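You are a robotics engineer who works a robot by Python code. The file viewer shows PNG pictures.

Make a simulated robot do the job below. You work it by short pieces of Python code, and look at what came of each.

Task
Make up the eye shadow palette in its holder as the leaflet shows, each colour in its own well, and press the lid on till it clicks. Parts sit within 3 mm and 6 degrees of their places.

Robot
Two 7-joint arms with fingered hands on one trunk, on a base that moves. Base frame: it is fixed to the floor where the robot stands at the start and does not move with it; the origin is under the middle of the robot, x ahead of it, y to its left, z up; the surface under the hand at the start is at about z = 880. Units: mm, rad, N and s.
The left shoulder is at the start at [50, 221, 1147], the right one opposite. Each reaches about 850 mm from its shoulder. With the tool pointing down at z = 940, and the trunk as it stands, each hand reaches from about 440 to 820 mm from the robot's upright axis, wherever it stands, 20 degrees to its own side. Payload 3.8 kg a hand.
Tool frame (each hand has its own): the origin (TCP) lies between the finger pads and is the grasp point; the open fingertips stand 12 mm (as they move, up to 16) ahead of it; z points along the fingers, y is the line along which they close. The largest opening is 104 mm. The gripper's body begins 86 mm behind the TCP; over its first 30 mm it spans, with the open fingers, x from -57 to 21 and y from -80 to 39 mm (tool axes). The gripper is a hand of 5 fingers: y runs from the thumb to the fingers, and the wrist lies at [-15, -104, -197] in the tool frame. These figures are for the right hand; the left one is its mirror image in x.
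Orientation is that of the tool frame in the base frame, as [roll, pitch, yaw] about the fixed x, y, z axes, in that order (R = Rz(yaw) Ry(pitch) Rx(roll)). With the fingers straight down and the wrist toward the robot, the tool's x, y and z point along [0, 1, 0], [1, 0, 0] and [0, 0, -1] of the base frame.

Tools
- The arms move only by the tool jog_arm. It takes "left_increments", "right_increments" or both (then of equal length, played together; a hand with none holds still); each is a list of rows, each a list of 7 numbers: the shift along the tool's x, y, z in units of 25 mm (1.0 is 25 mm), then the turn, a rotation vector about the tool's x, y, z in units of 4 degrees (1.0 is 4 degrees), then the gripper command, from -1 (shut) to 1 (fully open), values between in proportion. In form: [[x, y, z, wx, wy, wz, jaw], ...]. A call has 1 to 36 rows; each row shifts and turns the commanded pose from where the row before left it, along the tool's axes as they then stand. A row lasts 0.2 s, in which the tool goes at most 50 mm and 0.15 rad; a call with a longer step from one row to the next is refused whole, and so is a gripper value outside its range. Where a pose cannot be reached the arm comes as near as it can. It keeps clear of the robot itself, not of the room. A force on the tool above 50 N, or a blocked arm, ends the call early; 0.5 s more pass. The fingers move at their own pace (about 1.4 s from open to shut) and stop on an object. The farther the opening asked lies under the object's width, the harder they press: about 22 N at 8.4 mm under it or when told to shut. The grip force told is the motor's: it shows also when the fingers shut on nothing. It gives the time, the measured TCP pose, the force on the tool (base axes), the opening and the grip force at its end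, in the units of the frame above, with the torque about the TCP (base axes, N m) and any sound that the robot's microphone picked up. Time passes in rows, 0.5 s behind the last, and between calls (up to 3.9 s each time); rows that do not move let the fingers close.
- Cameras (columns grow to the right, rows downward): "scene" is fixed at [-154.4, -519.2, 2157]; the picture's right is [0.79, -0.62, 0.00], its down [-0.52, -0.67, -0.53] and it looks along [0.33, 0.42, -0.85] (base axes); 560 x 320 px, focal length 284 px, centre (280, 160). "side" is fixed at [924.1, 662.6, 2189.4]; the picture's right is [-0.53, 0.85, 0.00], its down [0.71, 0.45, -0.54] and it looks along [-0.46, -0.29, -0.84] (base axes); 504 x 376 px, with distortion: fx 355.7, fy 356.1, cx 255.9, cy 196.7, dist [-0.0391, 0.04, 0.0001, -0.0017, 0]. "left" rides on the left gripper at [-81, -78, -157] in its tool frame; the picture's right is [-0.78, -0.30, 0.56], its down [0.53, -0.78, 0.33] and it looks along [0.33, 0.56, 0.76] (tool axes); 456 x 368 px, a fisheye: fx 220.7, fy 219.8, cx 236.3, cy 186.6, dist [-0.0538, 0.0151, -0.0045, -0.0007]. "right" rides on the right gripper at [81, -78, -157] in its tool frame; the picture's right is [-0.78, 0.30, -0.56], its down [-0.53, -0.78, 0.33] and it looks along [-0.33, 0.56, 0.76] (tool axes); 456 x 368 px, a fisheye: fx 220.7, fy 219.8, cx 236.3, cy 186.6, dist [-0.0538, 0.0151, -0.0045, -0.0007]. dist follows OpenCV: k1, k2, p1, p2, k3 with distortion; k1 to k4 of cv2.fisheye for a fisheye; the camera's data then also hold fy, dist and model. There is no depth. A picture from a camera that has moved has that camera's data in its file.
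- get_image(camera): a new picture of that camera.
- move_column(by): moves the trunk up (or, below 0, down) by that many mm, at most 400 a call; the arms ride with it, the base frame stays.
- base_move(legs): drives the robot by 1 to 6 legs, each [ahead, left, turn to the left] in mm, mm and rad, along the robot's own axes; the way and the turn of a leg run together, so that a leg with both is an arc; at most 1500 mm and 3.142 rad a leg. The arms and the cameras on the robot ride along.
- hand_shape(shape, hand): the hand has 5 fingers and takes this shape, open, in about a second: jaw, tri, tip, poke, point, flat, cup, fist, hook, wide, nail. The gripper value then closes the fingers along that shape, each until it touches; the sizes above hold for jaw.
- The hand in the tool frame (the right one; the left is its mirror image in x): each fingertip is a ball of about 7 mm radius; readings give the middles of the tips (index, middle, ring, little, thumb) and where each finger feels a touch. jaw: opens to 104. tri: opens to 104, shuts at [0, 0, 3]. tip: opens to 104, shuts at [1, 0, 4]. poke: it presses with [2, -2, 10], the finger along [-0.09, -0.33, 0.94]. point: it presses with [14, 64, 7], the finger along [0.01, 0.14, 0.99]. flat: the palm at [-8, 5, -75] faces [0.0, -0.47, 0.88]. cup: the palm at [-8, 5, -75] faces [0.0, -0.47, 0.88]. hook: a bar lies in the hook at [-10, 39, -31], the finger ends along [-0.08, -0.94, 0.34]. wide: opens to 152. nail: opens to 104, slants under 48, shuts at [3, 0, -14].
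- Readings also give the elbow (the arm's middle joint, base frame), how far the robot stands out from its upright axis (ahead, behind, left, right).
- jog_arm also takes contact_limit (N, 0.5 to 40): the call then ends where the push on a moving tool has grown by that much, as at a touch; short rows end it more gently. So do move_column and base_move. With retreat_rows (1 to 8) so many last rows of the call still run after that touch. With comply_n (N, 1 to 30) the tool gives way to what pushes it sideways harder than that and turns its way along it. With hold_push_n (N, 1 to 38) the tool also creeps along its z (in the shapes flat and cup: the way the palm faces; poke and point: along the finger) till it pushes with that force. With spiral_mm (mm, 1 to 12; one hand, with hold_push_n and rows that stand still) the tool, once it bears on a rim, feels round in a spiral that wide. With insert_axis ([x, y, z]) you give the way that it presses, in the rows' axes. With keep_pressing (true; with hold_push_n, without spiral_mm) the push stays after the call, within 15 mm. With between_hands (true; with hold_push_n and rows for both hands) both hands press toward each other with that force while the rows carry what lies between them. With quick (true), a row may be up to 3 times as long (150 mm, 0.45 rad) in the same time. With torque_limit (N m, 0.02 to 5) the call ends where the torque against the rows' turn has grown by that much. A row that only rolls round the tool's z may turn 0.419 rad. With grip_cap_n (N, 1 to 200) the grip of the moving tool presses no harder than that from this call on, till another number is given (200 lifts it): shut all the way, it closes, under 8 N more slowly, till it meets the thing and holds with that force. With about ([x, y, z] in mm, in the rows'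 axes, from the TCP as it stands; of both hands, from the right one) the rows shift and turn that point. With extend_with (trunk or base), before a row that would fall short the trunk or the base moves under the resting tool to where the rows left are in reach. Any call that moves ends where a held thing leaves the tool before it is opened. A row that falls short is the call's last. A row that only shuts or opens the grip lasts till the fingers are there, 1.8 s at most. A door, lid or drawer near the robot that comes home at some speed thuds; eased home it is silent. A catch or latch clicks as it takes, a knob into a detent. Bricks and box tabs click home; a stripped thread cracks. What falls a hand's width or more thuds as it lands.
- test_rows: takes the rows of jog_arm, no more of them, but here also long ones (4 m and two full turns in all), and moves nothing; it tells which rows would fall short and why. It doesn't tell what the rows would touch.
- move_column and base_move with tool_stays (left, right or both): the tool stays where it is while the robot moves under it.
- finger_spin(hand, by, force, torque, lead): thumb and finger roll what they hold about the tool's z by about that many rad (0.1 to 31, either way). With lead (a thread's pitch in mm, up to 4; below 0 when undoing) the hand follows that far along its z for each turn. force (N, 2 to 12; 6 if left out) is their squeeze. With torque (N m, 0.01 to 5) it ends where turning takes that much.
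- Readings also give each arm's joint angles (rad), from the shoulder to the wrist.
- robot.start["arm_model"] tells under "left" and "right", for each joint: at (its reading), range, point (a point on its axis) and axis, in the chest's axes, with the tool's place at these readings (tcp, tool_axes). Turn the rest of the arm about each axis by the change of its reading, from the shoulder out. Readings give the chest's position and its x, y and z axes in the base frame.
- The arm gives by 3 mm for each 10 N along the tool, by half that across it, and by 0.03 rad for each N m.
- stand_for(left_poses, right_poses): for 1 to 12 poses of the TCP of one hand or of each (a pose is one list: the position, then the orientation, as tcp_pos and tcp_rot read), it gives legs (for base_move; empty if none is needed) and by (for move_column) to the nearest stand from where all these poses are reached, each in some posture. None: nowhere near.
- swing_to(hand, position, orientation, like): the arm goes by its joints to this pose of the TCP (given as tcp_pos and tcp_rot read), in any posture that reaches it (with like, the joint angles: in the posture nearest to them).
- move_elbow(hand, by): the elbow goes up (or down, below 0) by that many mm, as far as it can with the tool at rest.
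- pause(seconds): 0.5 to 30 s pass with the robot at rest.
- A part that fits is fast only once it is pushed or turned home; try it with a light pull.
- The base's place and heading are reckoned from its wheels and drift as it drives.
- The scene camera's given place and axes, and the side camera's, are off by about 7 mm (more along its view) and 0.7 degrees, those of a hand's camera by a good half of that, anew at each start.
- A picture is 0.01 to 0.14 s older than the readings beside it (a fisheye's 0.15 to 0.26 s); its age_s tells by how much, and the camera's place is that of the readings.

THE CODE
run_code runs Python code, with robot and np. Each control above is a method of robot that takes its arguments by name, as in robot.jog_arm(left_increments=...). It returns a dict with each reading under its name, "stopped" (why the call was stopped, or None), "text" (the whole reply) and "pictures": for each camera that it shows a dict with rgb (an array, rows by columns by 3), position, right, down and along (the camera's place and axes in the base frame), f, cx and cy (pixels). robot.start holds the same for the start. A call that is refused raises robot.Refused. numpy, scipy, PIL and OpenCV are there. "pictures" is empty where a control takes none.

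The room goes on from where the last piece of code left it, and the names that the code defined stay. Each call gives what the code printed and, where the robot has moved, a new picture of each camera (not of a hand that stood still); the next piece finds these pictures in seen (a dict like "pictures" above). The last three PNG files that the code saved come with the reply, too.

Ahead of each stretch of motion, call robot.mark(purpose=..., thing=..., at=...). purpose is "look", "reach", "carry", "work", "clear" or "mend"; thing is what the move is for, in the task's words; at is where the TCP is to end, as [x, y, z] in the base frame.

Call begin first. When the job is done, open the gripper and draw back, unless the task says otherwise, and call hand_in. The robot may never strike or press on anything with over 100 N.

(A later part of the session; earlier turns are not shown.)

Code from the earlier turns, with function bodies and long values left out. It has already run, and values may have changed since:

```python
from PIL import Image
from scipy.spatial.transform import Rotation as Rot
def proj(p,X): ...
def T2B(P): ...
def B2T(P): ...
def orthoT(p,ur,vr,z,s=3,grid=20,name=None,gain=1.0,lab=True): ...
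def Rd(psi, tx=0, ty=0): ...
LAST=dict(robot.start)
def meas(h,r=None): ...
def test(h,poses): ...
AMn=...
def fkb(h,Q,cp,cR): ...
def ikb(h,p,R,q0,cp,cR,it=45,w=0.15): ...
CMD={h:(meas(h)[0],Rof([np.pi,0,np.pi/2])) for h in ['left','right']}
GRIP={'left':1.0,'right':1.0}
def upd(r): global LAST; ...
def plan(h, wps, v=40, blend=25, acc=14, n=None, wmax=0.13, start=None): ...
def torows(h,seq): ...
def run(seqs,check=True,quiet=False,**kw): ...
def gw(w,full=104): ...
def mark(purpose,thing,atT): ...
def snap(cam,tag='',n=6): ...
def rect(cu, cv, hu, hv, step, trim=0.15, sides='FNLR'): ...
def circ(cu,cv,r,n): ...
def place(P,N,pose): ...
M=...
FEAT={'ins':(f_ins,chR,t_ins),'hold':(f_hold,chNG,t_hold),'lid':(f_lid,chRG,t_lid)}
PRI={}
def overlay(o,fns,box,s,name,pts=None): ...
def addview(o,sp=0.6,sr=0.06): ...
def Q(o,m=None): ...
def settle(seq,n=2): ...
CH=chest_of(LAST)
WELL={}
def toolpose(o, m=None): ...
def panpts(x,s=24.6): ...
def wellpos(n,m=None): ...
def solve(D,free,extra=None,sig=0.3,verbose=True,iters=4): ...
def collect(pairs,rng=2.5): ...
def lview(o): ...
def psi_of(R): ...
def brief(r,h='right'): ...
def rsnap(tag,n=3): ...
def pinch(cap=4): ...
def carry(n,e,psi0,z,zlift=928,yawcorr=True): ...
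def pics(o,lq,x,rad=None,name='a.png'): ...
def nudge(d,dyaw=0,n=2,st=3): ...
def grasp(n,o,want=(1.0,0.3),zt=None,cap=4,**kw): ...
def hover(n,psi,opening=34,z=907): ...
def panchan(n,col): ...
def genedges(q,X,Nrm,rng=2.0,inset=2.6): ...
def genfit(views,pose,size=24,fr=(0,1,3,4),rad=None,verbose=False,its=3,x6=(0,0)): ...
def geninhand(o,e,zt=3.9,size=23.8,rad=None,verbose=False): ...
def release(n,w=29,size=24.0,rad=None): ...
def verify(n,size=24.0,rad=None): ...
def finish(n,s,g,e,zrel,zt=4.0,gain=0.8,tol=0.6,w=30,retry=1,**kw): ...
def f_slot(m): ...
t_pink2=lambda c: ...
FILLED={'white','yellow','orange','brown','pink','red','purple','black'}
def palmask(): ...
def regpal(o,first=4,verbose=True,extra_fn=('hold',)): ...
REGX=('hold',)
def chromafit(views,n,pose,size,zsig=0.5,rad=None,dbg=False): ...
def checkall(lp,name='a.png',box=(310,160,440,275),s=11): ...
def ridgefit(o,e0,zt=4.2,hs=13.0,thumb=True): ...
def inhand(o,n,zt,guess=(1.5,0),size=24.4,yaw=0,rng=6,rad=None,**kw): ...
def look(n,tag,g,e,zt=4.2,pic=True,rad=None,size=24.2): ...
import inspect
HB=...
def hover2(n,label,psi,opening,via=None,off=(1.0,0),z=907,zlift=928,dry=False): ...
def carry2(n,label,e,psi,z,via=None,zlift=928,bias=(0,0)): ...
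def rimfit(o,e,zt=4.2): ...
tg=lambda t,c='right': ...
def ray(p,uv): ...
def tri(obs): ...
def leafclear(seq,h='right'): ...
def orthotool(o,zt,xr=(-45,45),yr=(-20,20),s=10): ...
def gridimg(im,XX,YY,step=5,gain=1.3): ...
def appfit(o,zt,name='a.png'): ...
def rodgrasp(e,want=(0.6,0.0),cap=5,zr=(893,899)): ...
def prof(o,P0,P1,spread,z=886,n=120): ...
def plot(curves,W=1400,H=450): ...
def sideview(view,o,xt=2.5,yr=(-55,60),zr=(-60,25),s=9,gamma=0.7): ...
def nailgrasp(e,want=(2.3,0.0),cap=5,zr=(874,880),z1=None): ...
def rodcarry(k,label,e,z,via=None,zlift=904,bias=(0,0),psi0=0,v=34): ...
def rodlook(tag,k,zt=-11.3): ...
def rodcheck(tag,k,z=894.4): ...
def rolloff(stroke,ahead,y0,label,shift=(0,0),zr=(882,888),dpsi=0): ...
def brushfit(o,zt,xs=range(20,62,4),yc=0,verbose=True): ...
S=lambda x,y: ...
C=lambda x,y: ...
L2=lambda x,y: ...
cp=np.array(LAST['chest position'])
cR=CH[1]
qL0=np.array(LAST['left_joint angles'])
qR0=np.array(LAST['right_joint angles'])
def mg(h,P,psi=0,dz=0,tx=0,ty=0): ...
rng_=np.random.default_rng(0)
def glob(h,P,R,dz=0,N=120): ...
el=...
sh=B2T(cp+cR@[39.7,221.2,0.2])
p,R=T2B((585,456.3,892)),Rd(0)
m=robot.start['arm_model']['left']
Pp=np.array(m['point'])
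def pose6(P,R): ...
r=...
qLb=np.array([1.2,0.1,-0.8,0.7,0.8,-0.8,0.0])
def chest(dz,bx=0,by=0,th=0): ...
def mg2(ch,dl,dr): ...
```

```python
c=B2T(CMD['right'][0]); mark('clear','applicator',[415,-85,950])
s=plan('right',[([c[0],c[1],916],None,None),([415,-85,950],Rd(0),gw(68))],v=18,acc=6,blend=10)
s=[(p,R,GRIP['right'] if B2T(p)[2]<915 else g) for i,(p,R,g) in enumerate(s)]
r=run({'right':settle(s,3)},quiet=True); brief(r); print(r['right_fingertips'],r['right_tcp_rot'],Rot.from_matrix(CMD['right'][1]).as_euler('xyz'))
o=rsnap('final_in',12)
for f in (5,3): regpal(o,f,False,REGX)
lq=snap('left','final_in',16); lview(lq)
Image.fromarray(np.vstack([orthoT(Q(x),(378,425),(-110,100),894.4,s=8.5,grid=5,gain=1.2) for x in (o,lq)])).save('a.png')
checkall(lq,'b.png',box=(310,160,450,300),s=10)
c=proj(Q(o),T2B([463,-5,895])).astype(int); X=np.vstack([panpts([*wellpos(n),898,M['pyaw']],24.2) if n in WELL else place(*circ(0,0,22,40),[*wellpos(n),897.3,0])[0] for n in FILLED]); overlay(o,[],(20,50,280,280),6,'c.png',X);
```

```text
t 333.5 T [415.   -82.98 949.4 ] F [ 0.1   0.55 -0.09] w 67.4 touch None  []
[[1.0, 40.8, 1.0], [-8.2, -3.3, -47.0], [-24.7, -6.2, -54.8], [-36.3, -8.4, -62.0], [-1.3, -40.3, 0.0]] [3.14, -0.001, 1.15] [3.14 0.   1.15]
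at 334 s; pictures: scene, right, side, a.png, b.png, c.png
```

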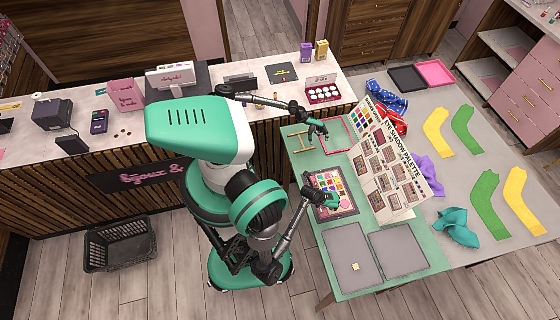

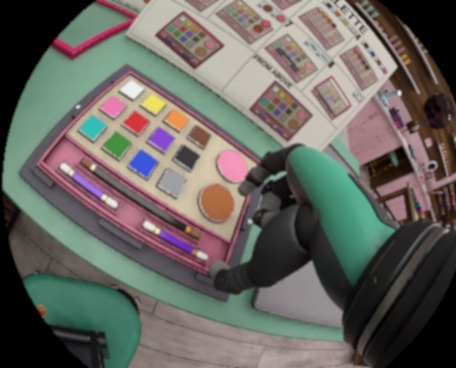

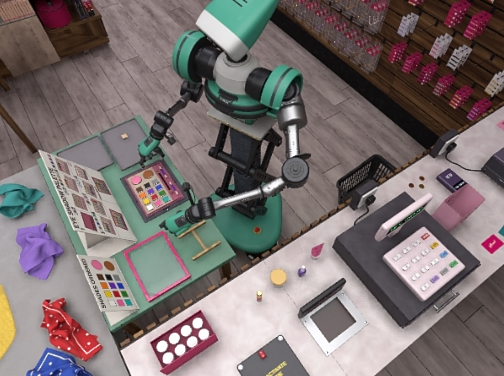

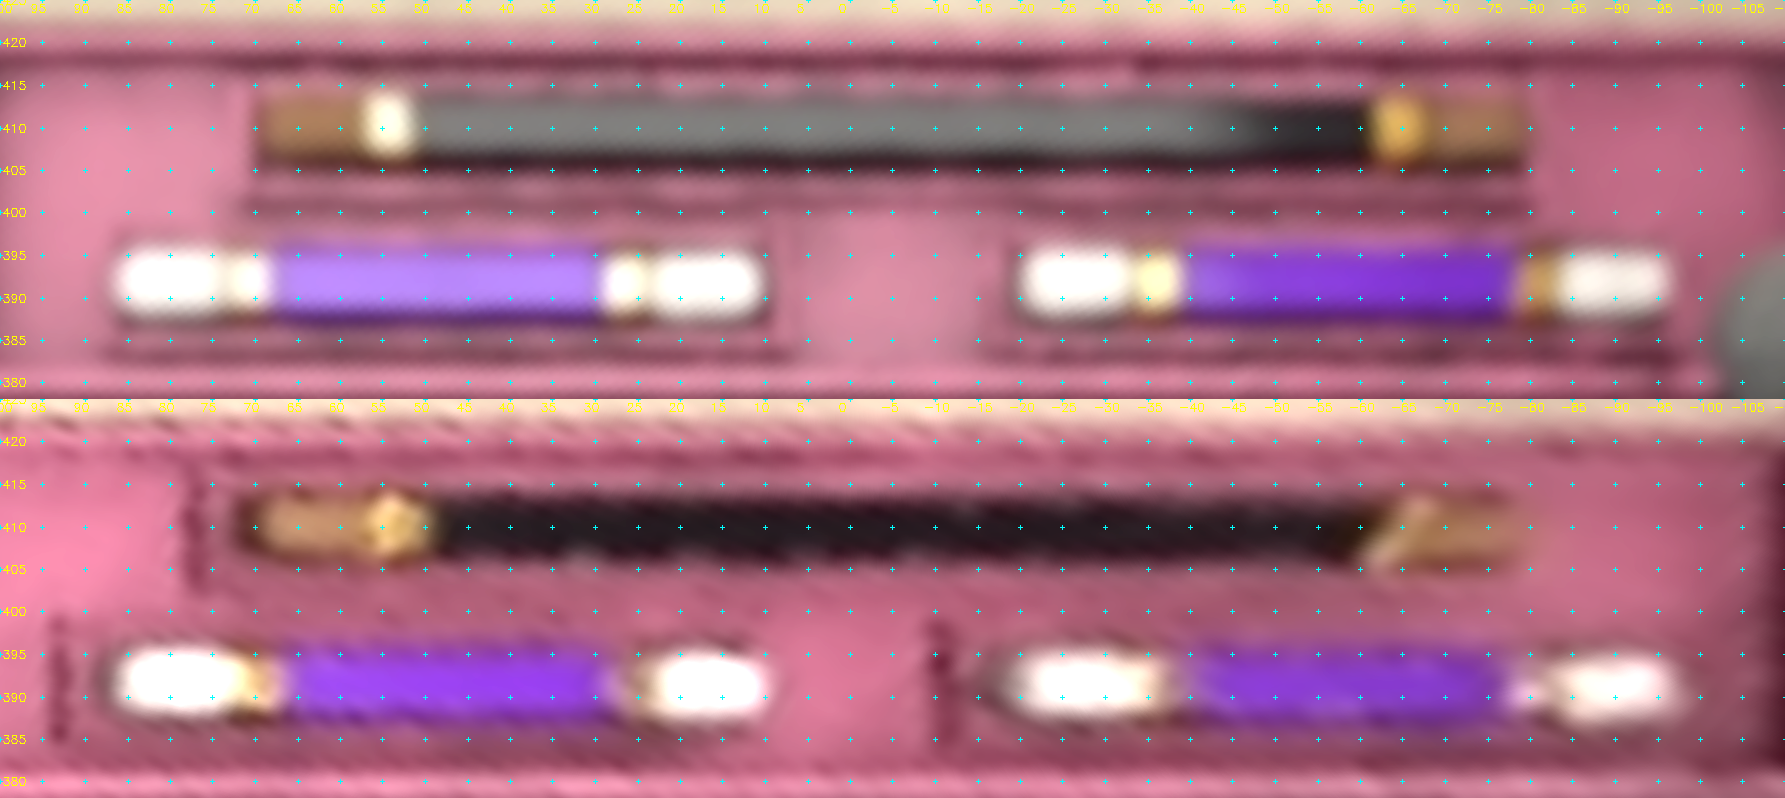

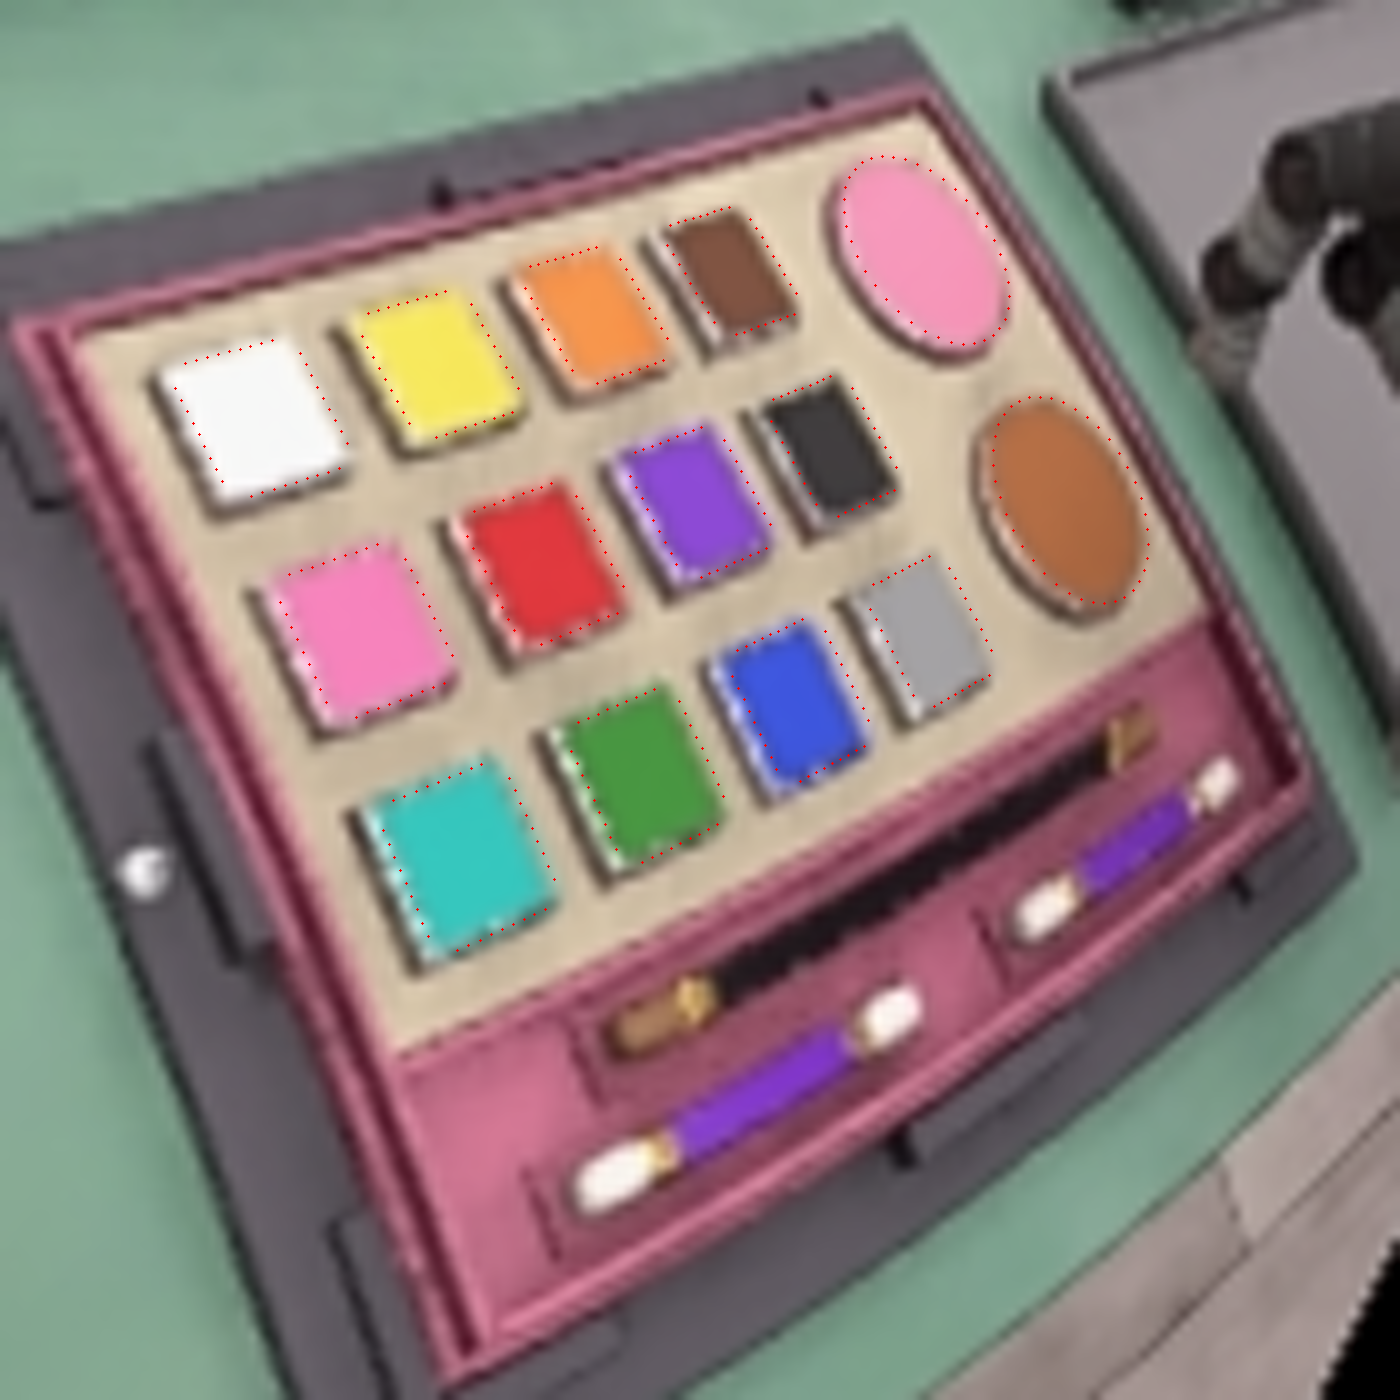

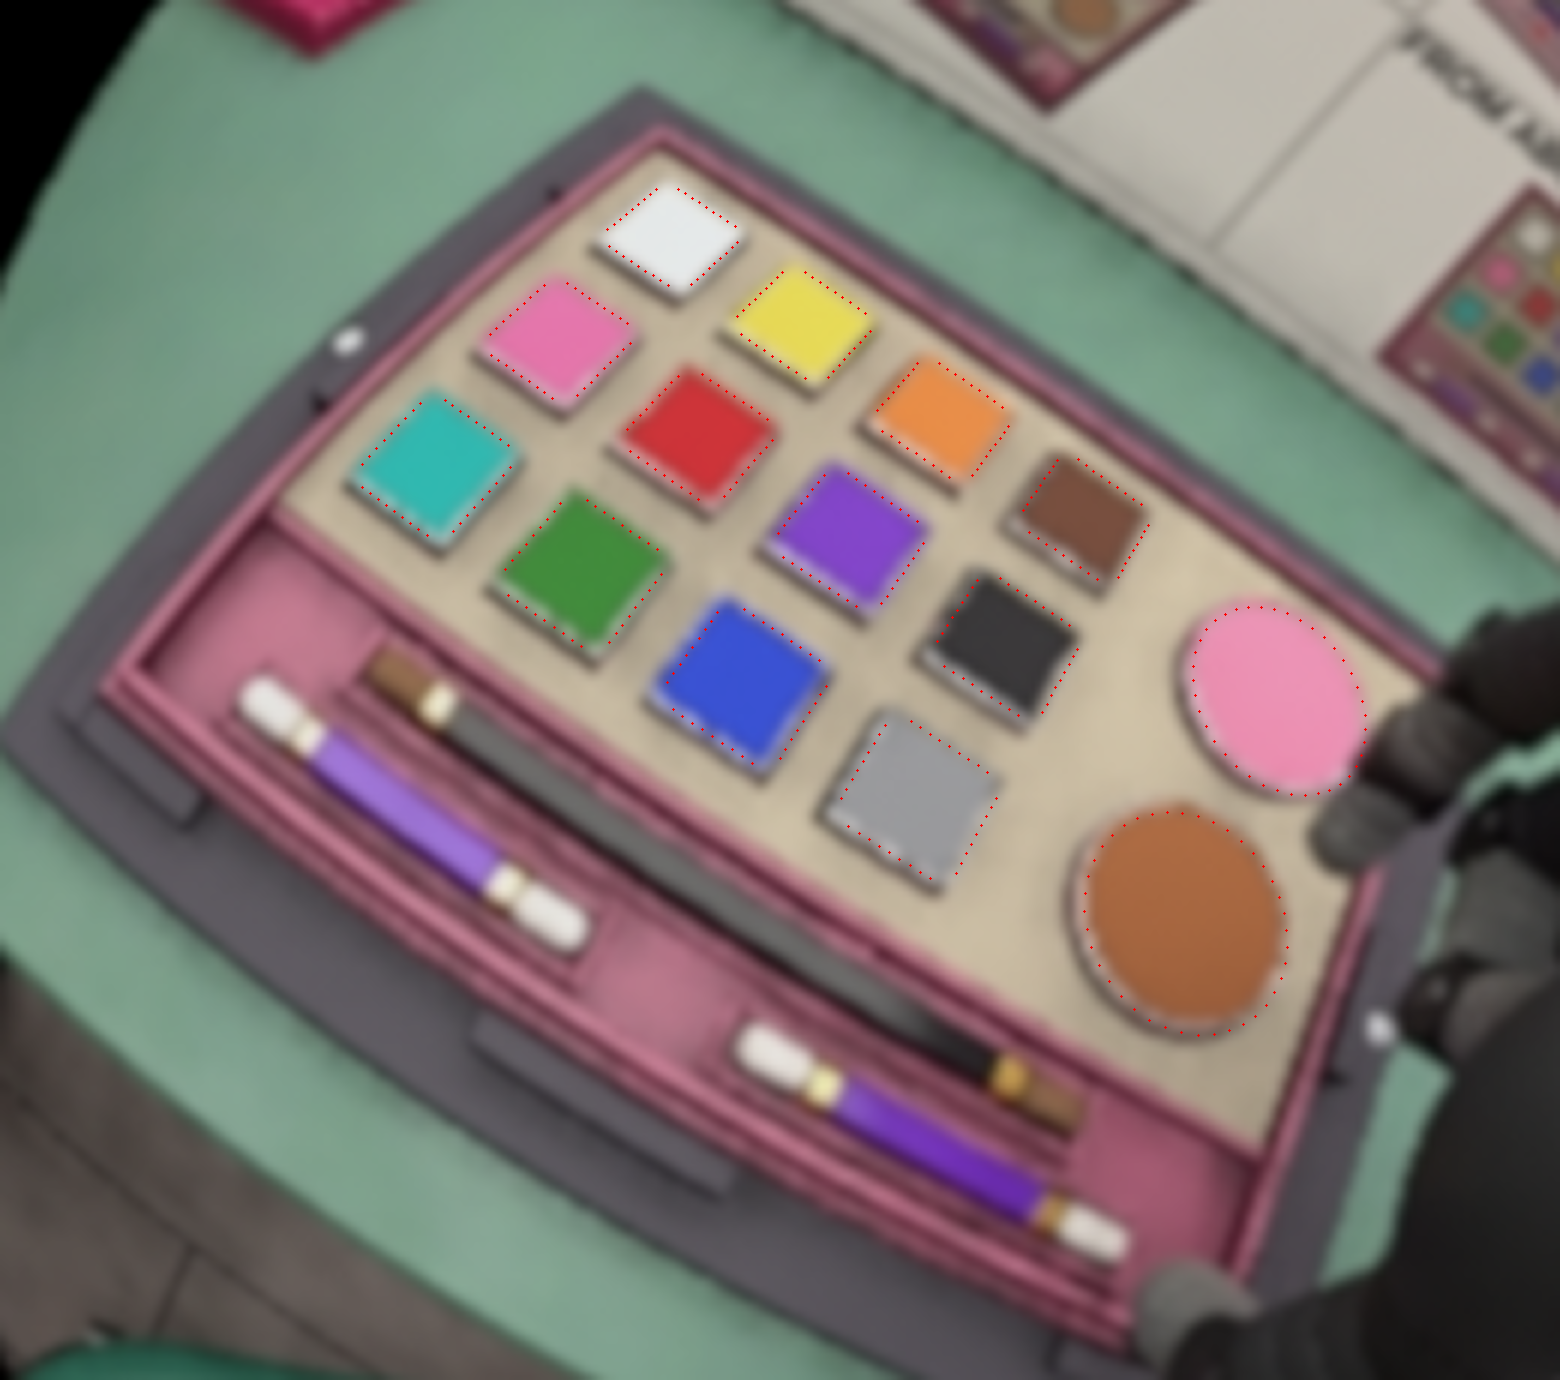

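```python
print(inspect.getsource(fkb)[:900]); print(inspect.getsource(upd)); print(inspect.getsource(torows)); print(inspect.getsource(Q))
cp=np.array(LAST['chest position']); qL0=np.array(LAST['left_joint angles']); qR0=np.array(LAST['right_joint angles'])
ch2=chest(0,50,50,-11.5)
HBL=HB*[-1,1,1]
def sweep(q0,q1,ch,n=21):
    Qs=q0+(q1-q0)*np.linspace(0,1,n)[:,None]; pp,RR,P,A=fkb('left',Qs,ch[0],ch[1])
    for i in range(0,n,2):
        X=B2T(pp[i]+HBL@RR[i].T); print(np.round(B2T(pp[i])),'z axis',np.round(B2T(RR[i][:,2]),2),'min z %.0f'%X[:,2].min(),'max u %.0f'%X[:,0].max(),'leaf %.0f'%leafclear([(pp[i],RR[i],0)],'left'),'elbow',np.round(B2T(P[i,3])))
for tgt in ((560,455,990),):
    for like in ([1.2,0.3,-1.2,1.0,0.6,-0.9,0.3],[1.1,0.1,-0.5,1.0,0.0,-0.9,0.0]):
        q,m,Pj=ikb('left',np.array([T2B(tgt)]),np.array([Rd(0)]),np.array(like),ch2[0],ch2[1],it=100); print(tgt,np.round(q[0],2),m); sweep(qL0,q[0],ch2)
```

```text
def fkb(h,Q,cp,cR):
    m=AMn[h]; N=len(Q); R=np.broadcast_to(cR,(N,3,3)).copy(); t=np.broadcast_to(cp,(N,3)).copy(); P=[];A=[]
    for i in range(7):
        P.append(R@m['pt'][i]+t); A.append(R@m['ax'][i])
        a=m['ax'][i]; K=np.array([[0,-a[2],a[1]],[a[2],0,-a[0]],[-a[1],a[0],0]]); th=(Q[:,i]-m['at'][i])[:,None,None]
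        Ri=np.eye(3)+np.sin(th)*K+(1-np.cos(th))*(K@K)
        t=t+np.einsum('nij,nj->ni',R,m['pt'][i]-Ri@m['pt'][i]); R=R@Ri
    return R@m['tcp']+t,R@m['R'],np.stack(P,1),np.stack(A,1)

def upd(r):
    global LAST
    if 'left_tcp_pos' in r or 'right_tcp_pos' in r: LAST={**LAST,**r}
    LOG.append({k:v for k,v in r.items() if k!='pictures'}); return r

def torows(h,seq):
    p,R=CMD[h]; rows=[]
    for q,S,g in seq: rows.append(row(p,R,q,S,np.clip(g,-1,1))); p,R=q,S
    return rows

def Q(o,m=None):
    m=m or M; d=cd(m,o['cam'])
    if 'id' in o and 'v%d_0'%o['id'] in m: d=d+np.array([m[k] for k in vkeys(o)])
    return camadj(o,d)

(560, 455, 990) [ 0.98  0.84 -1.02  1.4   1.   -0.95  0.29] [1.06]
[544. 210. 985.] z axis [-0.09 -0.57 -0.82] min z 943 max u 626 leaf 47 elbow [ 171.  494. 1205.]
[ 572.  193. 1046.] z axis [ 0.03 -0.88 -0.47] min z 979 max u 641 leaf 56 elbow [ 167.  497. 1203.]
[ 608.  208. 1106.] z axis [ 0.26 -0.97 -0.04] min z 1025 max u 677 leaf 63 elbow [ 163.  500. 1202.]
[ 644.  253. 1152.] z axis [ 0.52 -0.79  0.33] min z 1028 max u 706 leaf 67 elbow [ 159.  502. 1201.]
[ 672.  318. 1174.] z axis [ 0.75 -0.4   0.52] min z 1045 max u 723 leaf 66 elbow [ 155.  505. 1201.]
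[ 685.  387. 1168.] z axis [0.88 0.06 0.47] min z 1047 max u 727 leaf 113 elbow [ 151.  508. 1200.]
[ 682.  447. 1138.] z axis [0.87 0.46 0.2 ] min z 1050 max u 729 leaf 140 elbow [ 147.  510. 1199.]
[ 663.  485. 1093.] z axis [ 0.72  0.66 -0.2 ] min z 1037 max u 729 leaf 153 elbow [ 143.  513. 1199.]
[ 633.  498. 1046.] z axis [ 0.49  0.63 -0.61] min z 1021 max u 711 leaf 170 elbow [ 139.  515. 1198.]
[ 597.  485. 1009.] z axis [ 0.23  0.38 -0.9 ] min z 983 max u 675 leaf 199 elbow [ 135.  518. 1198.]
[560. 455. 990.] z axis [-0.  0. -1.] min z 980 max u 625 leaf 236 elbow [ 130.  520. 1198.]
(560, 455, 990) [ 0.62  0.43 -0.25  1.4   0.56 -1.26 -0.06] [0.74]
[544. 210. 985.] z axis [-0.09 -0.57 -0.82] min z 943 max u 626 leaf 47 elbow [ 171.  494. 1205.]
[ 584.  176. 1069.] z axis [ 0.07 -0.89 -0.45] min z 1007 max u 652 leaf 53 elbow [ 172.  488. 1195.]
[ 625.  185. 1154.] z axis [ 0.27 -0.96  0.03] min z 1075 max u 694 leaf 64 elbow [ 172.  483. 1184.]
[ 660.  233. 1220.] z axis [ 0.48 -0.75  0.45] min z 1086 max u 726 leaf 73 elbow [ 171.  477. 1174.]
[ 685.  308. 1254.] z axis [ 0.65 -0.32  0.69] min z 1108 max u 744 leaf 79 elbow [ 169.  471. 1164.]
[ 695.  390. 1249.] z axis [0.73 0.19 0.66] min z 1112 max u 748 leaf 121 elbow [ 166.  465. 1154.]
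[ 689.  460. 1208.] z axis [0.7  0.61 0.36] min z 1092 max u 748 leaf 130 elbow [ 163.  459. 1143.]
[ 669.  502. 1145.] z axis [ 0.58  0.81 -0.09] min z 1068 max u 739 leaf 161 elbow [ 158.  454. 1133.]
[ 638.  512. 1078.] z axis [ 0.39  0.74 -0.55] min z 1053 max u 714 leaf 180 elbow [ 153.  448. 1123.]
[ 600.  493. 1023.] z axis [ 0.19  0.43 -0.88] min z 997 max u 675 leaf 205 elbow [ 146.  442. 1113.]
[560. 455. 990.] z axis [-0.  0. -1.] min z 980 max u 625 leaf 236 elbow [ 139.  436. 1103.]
at 334 s; pictures: none, as the robot has not moved
```

```python
for (dz,bx,by,th) in ((0,50,50,-11.5),(0,60,75,-15),(0,80,90,-15),(0,40,90,-20),(-50,50,60,-12),(0,90,110,-12),(0,75,75,-24)):
    ch=chest(dz,bx,by,th); q=qL0.copy(); out=[]
    for P,R in (((540,330,970),Rd(0,0,-18)),((570,462,930),Rd(0)),((584,462,891),Rd(0)),((510,290,925),Rd(0)),((437,121,903),Rd(0)),((463,105,915),Rd(0))):
        Qq,m,Pj=ikb('left',np.array([T2B(P)]),np.array([R]),q,ch[0],ch[1],it=150); q=Qq[0]; out.append(round(float(m[0]),2))
        if P[2]==891: qq=q.copy(); el=B2T(Pj[0,3])
    print((dz,bx,by,th),'dT',np.round(B2T([bx,by,0])[:2]),out,np.round(qq,2),np.round(el),'R',mg2(ch,-26,-26)[2:])
```

```text
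(0, 50, 50, -11.5) dT [25. 66.] [0.54, 0.28, 0.18, 0.42, 0.26, 0.34] [ 1.33  0.68 -1.83  1.04 -1.74  0.47 -2.83] [ 186.  494. 1236.] R (array([0.4 , 0.4 , 0.26, 0.31]), np.float64(1.12))
(0, 60, 75, -15) dT [24. 93.] [0.7, 0.46, 0.42, 0.37, 0.28, 0.36] [ 1.35  0.77 -1.87  1.18 -1.93  0.48 -2.58] [ 194.  529. 1244.] R (array([0.4 , 0.4 , 0.3 , 0.35]), np.float64(1.14))
(0, 80, 90, -15) dT [ 37. 115.] [0.75, 0.58, 0.57, 0.33, 0.3, 0.37] [ 1.33  0.8  -1.84  1.29 -2.09  0.52 -2.43] [ 200.  556. 1243.] R (array([0.45, 0.45, 0.28, 0.32]), np.float64(1.28))
(0, 40, 90, -20) dT [ 0. 98.] [0.72, 0.47, 0.43, 0.38, 0.29, 0.37] [ 1.33  0.83 -1.84  1.17 -1.93  0.48 -2.57] [ 194.  531. 1244.] R (array([0.31, 0.32, 0.44, 0.5 ]), np.float64(0.89))
(-50, 50, 60, -12) dT [21. 75.] [0.6, 0.35, 0.32, 0.5, 0.37, 0.45] [ 1.47  0.8  -1.83  1.25 -1.85  0.57 -2.68] [ 179.  527. 1213.] R (array([0.43, 0.42, 0.13, 0.19]), np.float64(1.31))
(0, 90, 110, -12) dT [ 38. 137.] [0.72, 0.63, 0.61, 0.35, 0.33, 0.4] [ 1.34  0.69 -1.85  1.27 -2.11  0.54 -2.39] [ 201.  566. 1240.] R (array([0.51, 0.5 , 0.26, 0.29]), np.float64(1.41))
(0, 75, 75, -24) dT [38. 99.] [0.66, 0.61, 0.63, 0.26, 0.23, 0.31] [ 1.24  1.08 -1.73  1.45 -2.19  0.53 -2.37] [ 204.  565. 1246.] R (array([0.31, 0.31, 0.37, 0.42]), np.float64(1.03))
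at 334 s; pictures: none, as the robot has not moved
```

```python
b0=np.array(LAST['robot x, y, heading']); before={h:meas(h) for h in('left','right')}
mark('reach','lid',[582,198,891])
r=upd(robot.base_move(legs=[[41,95,-0.295]])); print(r['text'][:1800]); b1=np.array(r['robot x, y, heading'])
Rz=Rot.from_euler('z',b1[2]-b0[2]).as_matrix()
for h in ('left','right'):
    p,R=CMD[h]; CMD[h]=(Rz@(p-[b0[0],b0[1],0])+[b1[0],b1[1],0],Rz@R); pm,Rm=meas(h)
    print(h,B2T(CMD[h][0]),B2T(pm),np.degrees(Rot.from_matrix(CMD[h][1].T@Rm).as_rotvec()))
o=rsnap('moved',10); lq=snap('left','moved',10); addview(lq,1.5,0.1)
for x in (o,lq):
    for k in range(6): PRI['v%d_%d'%(x['id'],k)]=(0,5.0 if k<3 else 0.4)
    for f in (9,5,3): regpal(x,f,f==3,REGX)
    p,R=toolpose(x); pm,Rm=meas(x['cam']); print(x['cam'],'cam-based minus reading',B2T(p-pm),np.degrees(B2T(Rot.from_matrix(R@Rm.T).as_rotvec())))
overlay(o,['hold','lip'],(0,0,456,368),2,'a.png'); overlay(lq,['hold','lip','lid'],(0,0,456,368),3,'b.png');
```

```text
time: 335.3
left_tcp_pos: [579.6, -37.6, 984.8]
left_tcp_rot: [-3.139, 0.608, 0.917]
left_ft_force: [-0.8, -0.4, 0.1]
left_moment: [0.01, 0.01, 0.01]
left_gripper_width: 68.0
left_grip_force: 0.1
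left_shape: tip
left_fingertips: [[0.3, 40.6, 4.1], [8.7, -4.0, -47.3], [24.4, -7.0, -55.7], [36.0, -8.0, -61.8], [-0.1, -41.2, 2.8]]
left_joint angles: [1.133, 0.7, -1.412, 1.468, -1.567, 0.585, -2.726]
left_elbow: [390.1, 393.1, 1206.3]
right_tcp_pos: [315.5, -243.5, 950.0]
right_tcp_rot: [3.141, 0.001, 0.856]
right_ft_force: [0.1, 0.3, -0.3]
right_moment: [-0.02, 0.04, 0.04]
right_gripper_width: 67.4
right_grip_force: 0.1
right_shape: nail
right_fingertips: [[1.0, 40.8, 1.0], [-8.2, -3.3, -47.0], [-24.7, -6.2, -54.8], [-36.3, -8.4, -62.0], [-0.5, -42.3, 0.3]]
right_joint angles: [-0.33, 0.346, -0.115, 2.414, -0.134, -1.508, 0.703]
right_elbow: [-85.3, -200.8, 1036.6]
trunk travel left (down, up): [-378.0, 79.0]
robot x, y, heading: [54.2, 89.7, -0.291]
stands out: [603.0, 362.0, 460.0, 380.0]
chest position: [32.6, 97.5, 1307.6]
chest axes: [[0.9574, -0.2883, -0.0185], [0.2883, 0.9575, -0.001], [0.018, -0.0044, 0.9998]]
left [546.56 201.92 985.  ] [545.13 200.44 984.8 ] [ 0.05  0.16 -0.14]
right [389.31 -95.4  950.  ] [387.1 -94.8 950. ] [-0.03 -0.06  0.32]
v231_0=3.40(0.53) v231_1=1.53(0.37) v231_2=0.24(0.32) v231_3=-0.30(0.07) v231_4=-0.03(0.10) v231_5=0.28(0.05)
right moved hold 107 mad 0.16; 
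right cam-based minus reading [-2.09 -3.35 -1.16] [ 0.1  -0.01 -0.29]
v232_0=3.26(1.08) v232_1=-2.94(0.92) v232_2=0.13(0.55) v232_3=0.09(0.14) v232_4=0.01(0.11) v232_5=0.29(0.08)
left moved hold 72 mad 0.06; 
left cam-based minus reading [ 1.09 -2.6   0.6 ] [ 0.07 -0.   -0.25]
at 335 s; pictures: scene, right, left, side, a.png, b.png
```

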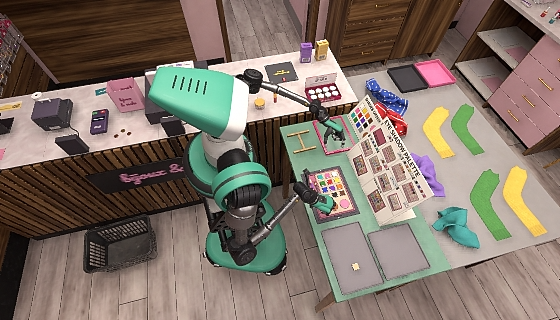

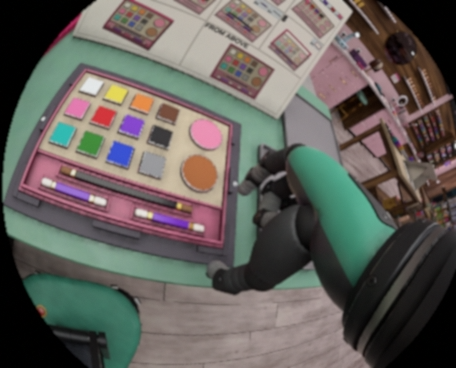

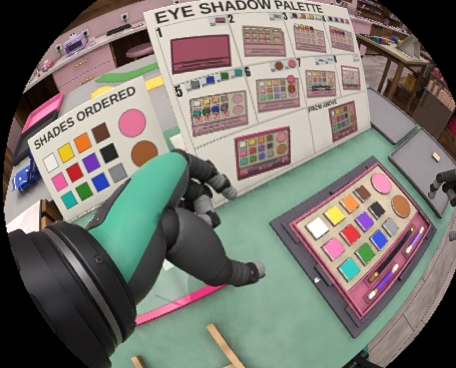

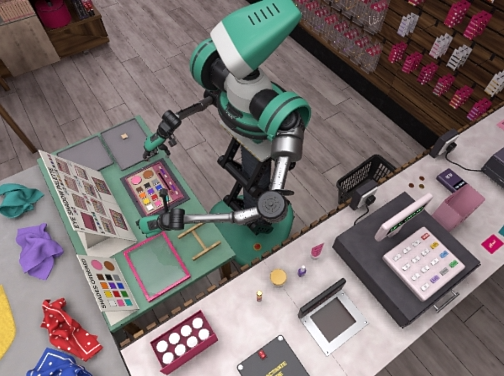

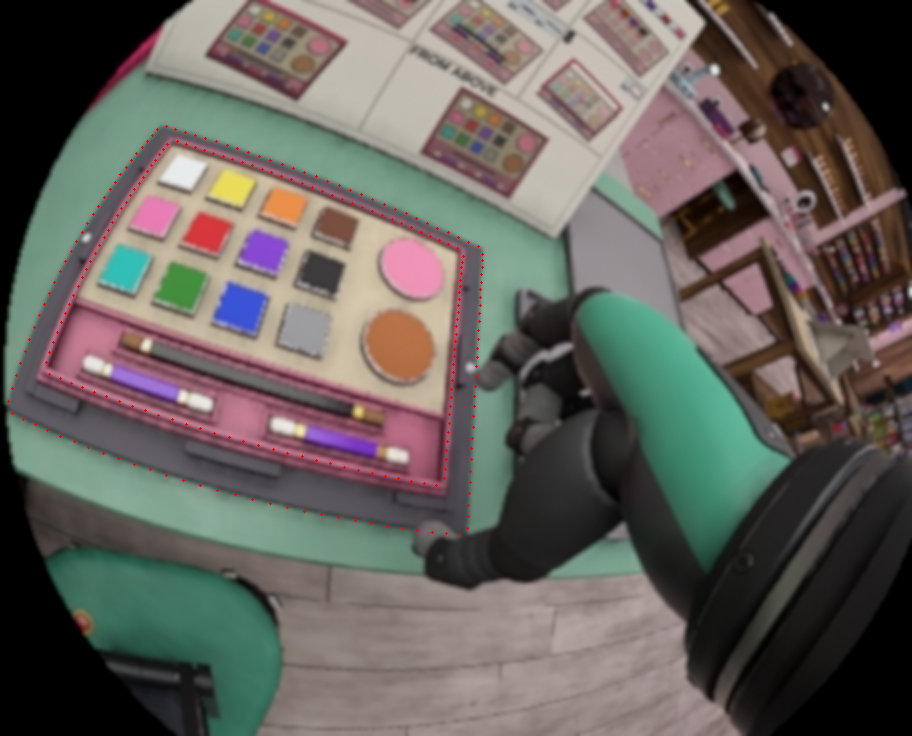

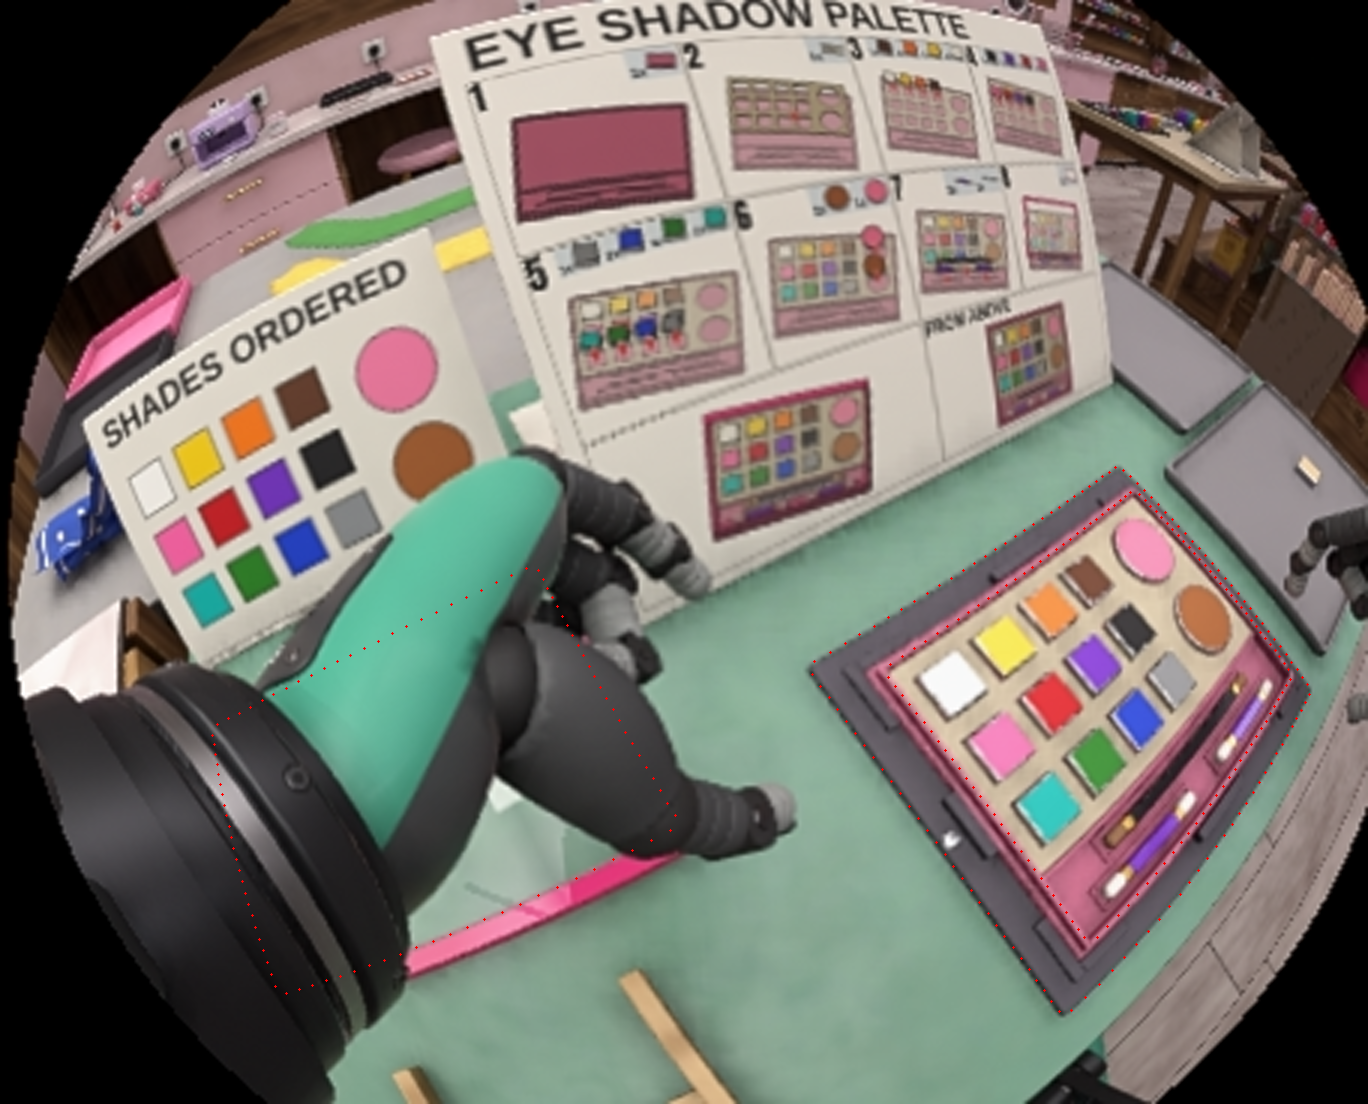

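```python
RH=Rd(0.27)
wl=[([560,380,975],Rd(0,0,-8),gw(72)),([575.6,468,945],RH,None),([575.6,467,912],None,None)]
wr=[([470,60,958],Rd(-6),gw(72)),([566,200,945],RH,None),([577,201,909],None,None)]
n=max(len(plan('left',wl,v=36,acc=8,blend=20)),len(plan('right',wr,v=36,acc=8,blend=20)))
sl=settle(plan('left',wl,v=36,acc=8,blend=20,n=n),3); sr=settle(plan('right',wr,v=36,acc=8,blend=20,n=n),3)
print(n,'leaflet',leafclear(sr),leafclear(sl,'left'),'camera gap',min(np.linalg.norm((a[0]+a[1]@[-81,-78,-157])-(b[0]+b[1]@[81,-78,-157])) for a,b in zip(sl,sr)))
# test the approach and, from there, the whole carry
def ext(seq,pts): return seq+[(T2B(p),RH,gw(72)) for p in pts]
tl=ext(sl[:-3],[(575.6,467,893),(575.6,459.5,893),(575.6,459.5,925),(500,290,925),(429,124,925),(429,124,903),(463,110,916)])
tr=ext(sr[:-3],[(577,201,890),(577,208.5,890),(577,208.5,922),(501,39,922),(430,-127,922),(430,-127,900),(463,-114,913)])
print(robot.test_rows(left_increments=torows('left',tl),right_increments=torows('right',tr))['text'][:900])
```

```text
16 leaflet -0.3850583771436561 41.23658536091578 camera gap 104.04700569325777
every row is in reach
left fingertips at the last pose, as now bent (base frame): [[502.0, -104.0, 912.0], [466.0, -78.0, 964.0], [469.0, -63.0, 973.0], [473.0, -51.0, 979.0], [428.0, -72.0, 914.0]]
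right fingertips at the last pose, as now bent (base frame): [[412.0, -307.0, 912.0], [367.0, -297.0, 960.0], [358.0, -311.0, 968.0], [352.0, -320.0, 975.0], [336.0, -274.0, 912.0]]
at 335 s; pictures: scene, side
```

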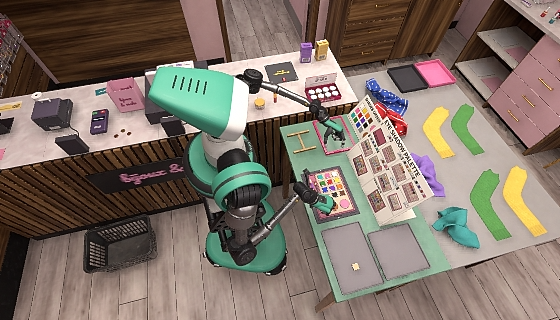

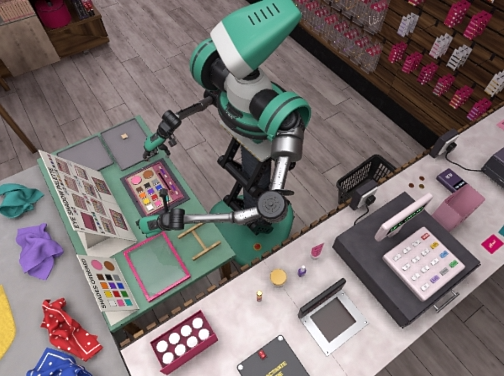

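```python
mark('reach','lid',[577,205,890])
r=run({'left':sl,'right':sr},quiet=True); brief(r,'left'); brief(r,'right'); print(r['stopped'],r['left_fingertips'],r['right_fingertips'],r['left_joint angles'],r['right_joint angles'])
def both(tag,n=8):
    out=[]
    for h in ('left','right'):
        x=snap(h,tag,n); addview(x,1.5,0.1)
        for k in range(6): PRI['v%d_%d'%(x['id'],k)]=(0,5.0 if k<3 else 0.4)
        out.append(x)
    return out
ol,orr=both('hover_lid')
overlay(ol,['lid'],(0,0,456,368),3,'a.png'); overlay(orr,['lid'],(0,0,456,368),3,'b.png'); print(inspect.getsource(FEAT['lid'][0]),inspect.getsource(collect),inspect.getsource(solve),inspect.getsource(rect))
```

```text
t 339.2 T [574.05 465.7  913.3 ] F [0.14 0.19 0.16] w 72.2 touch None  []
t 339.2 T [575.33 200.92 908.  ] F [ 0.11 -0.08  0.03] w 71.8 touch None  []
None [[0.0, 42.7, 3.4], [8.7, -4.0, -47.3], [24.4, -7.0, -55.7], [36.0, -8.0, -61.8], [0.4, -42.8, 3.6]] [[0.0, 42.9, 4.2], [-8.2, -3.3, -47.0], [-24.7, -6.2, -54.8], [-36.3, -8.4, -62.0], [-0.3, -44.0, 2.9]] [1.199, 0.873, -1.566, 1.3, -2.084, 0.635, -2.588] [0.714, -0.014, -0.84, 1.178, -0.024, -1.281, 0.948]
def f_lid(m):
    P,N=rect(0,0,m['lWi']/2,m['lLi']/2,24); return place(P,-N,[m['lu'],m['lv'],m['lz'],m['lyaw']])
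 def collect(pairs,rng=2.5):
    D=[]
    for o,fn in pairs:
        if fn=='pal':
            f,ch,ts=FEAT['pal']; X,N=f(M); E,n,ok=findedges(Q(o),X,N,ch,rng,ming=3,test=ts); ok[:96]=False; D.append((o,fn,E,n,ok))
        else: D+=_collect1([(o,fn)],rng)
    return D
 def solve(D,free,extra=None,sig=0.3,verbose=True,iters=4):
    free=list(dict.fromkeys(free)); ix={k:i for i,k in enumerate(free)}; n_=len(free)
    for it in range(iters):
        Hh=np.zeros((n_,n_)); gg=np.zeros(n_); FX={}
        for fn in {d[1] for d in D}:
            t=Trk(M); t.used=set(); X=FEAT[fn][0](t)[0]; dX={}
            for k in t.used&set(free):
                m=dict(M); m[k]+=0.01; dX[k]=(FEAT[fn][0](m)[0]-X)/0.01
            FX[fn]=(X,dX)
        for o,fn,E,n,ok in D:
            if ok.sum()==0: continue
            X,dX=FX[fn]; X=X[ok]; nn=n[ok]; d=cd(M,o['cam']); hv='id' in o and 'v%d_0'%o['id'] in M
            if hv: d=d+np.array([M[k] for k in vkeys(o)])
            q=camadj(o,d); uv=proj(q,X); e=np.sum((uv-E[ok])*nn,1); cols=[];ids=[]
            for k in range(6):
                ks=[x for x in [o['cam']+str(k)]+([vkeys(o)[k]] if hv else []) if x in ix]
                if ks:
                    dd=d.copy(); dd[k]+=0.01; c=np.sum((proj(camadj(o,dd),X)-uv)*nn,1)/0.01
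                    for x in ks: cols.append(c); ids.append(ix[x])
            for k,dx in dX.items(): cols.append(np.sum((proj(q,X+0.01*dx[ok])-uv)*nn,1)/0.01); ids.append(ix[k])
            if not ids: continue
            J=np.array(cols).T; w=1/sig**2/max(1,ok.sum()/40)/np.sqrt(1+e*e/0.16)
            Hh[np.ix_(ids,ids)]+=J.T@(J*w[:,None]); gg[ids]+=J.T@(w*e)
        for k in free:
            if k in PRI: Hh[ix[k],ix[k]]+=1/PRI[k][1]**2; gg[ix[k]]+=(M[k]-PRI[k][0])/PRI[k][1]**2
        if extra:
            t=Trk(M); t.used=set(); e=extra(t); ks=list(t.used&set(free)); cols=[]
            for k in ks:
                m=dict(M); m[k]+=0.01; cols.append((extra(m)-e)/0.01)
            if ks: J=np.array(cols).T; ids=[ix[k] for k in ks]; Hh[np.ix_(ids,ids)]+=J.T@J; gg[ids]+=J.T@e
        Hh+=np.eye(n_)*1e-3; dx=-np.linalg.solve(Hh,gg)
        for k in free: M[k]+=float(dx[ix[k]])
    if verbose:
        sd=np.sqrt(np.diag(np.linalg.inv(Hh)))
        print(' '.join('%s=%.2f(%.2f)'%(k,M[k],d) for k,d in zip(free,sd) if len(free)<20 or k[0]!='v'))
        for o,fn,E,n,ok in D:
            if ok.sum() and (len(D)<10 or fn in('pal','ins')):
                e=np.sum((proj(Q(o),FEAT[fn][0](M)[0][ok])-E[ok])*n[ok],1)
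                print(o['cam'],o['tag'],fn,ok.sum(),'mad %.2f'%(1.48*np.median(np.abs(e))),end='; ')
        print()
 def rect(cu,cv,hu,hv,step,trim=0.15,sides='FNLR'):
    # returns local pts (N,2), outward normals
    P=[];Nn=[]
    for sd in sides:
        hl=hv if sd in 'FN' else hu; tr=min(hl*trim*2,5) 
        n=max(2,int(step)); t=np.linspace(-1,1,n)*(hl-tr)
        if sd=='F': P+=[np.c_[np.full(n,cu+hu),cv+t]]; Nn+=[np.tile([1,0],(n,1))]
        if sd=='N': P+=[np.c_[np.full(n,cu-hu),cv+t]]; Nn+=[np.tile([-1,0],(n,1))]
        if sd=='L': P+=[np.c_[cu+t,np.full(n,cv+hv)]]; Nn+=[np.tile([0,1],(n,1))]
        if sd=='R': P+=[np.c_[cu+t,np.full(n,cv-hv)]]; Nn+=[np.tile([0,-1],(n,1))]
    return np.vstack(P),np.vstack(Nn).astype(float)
at 339 s; pictures: scene, right, left, side, a.png, b.png
```

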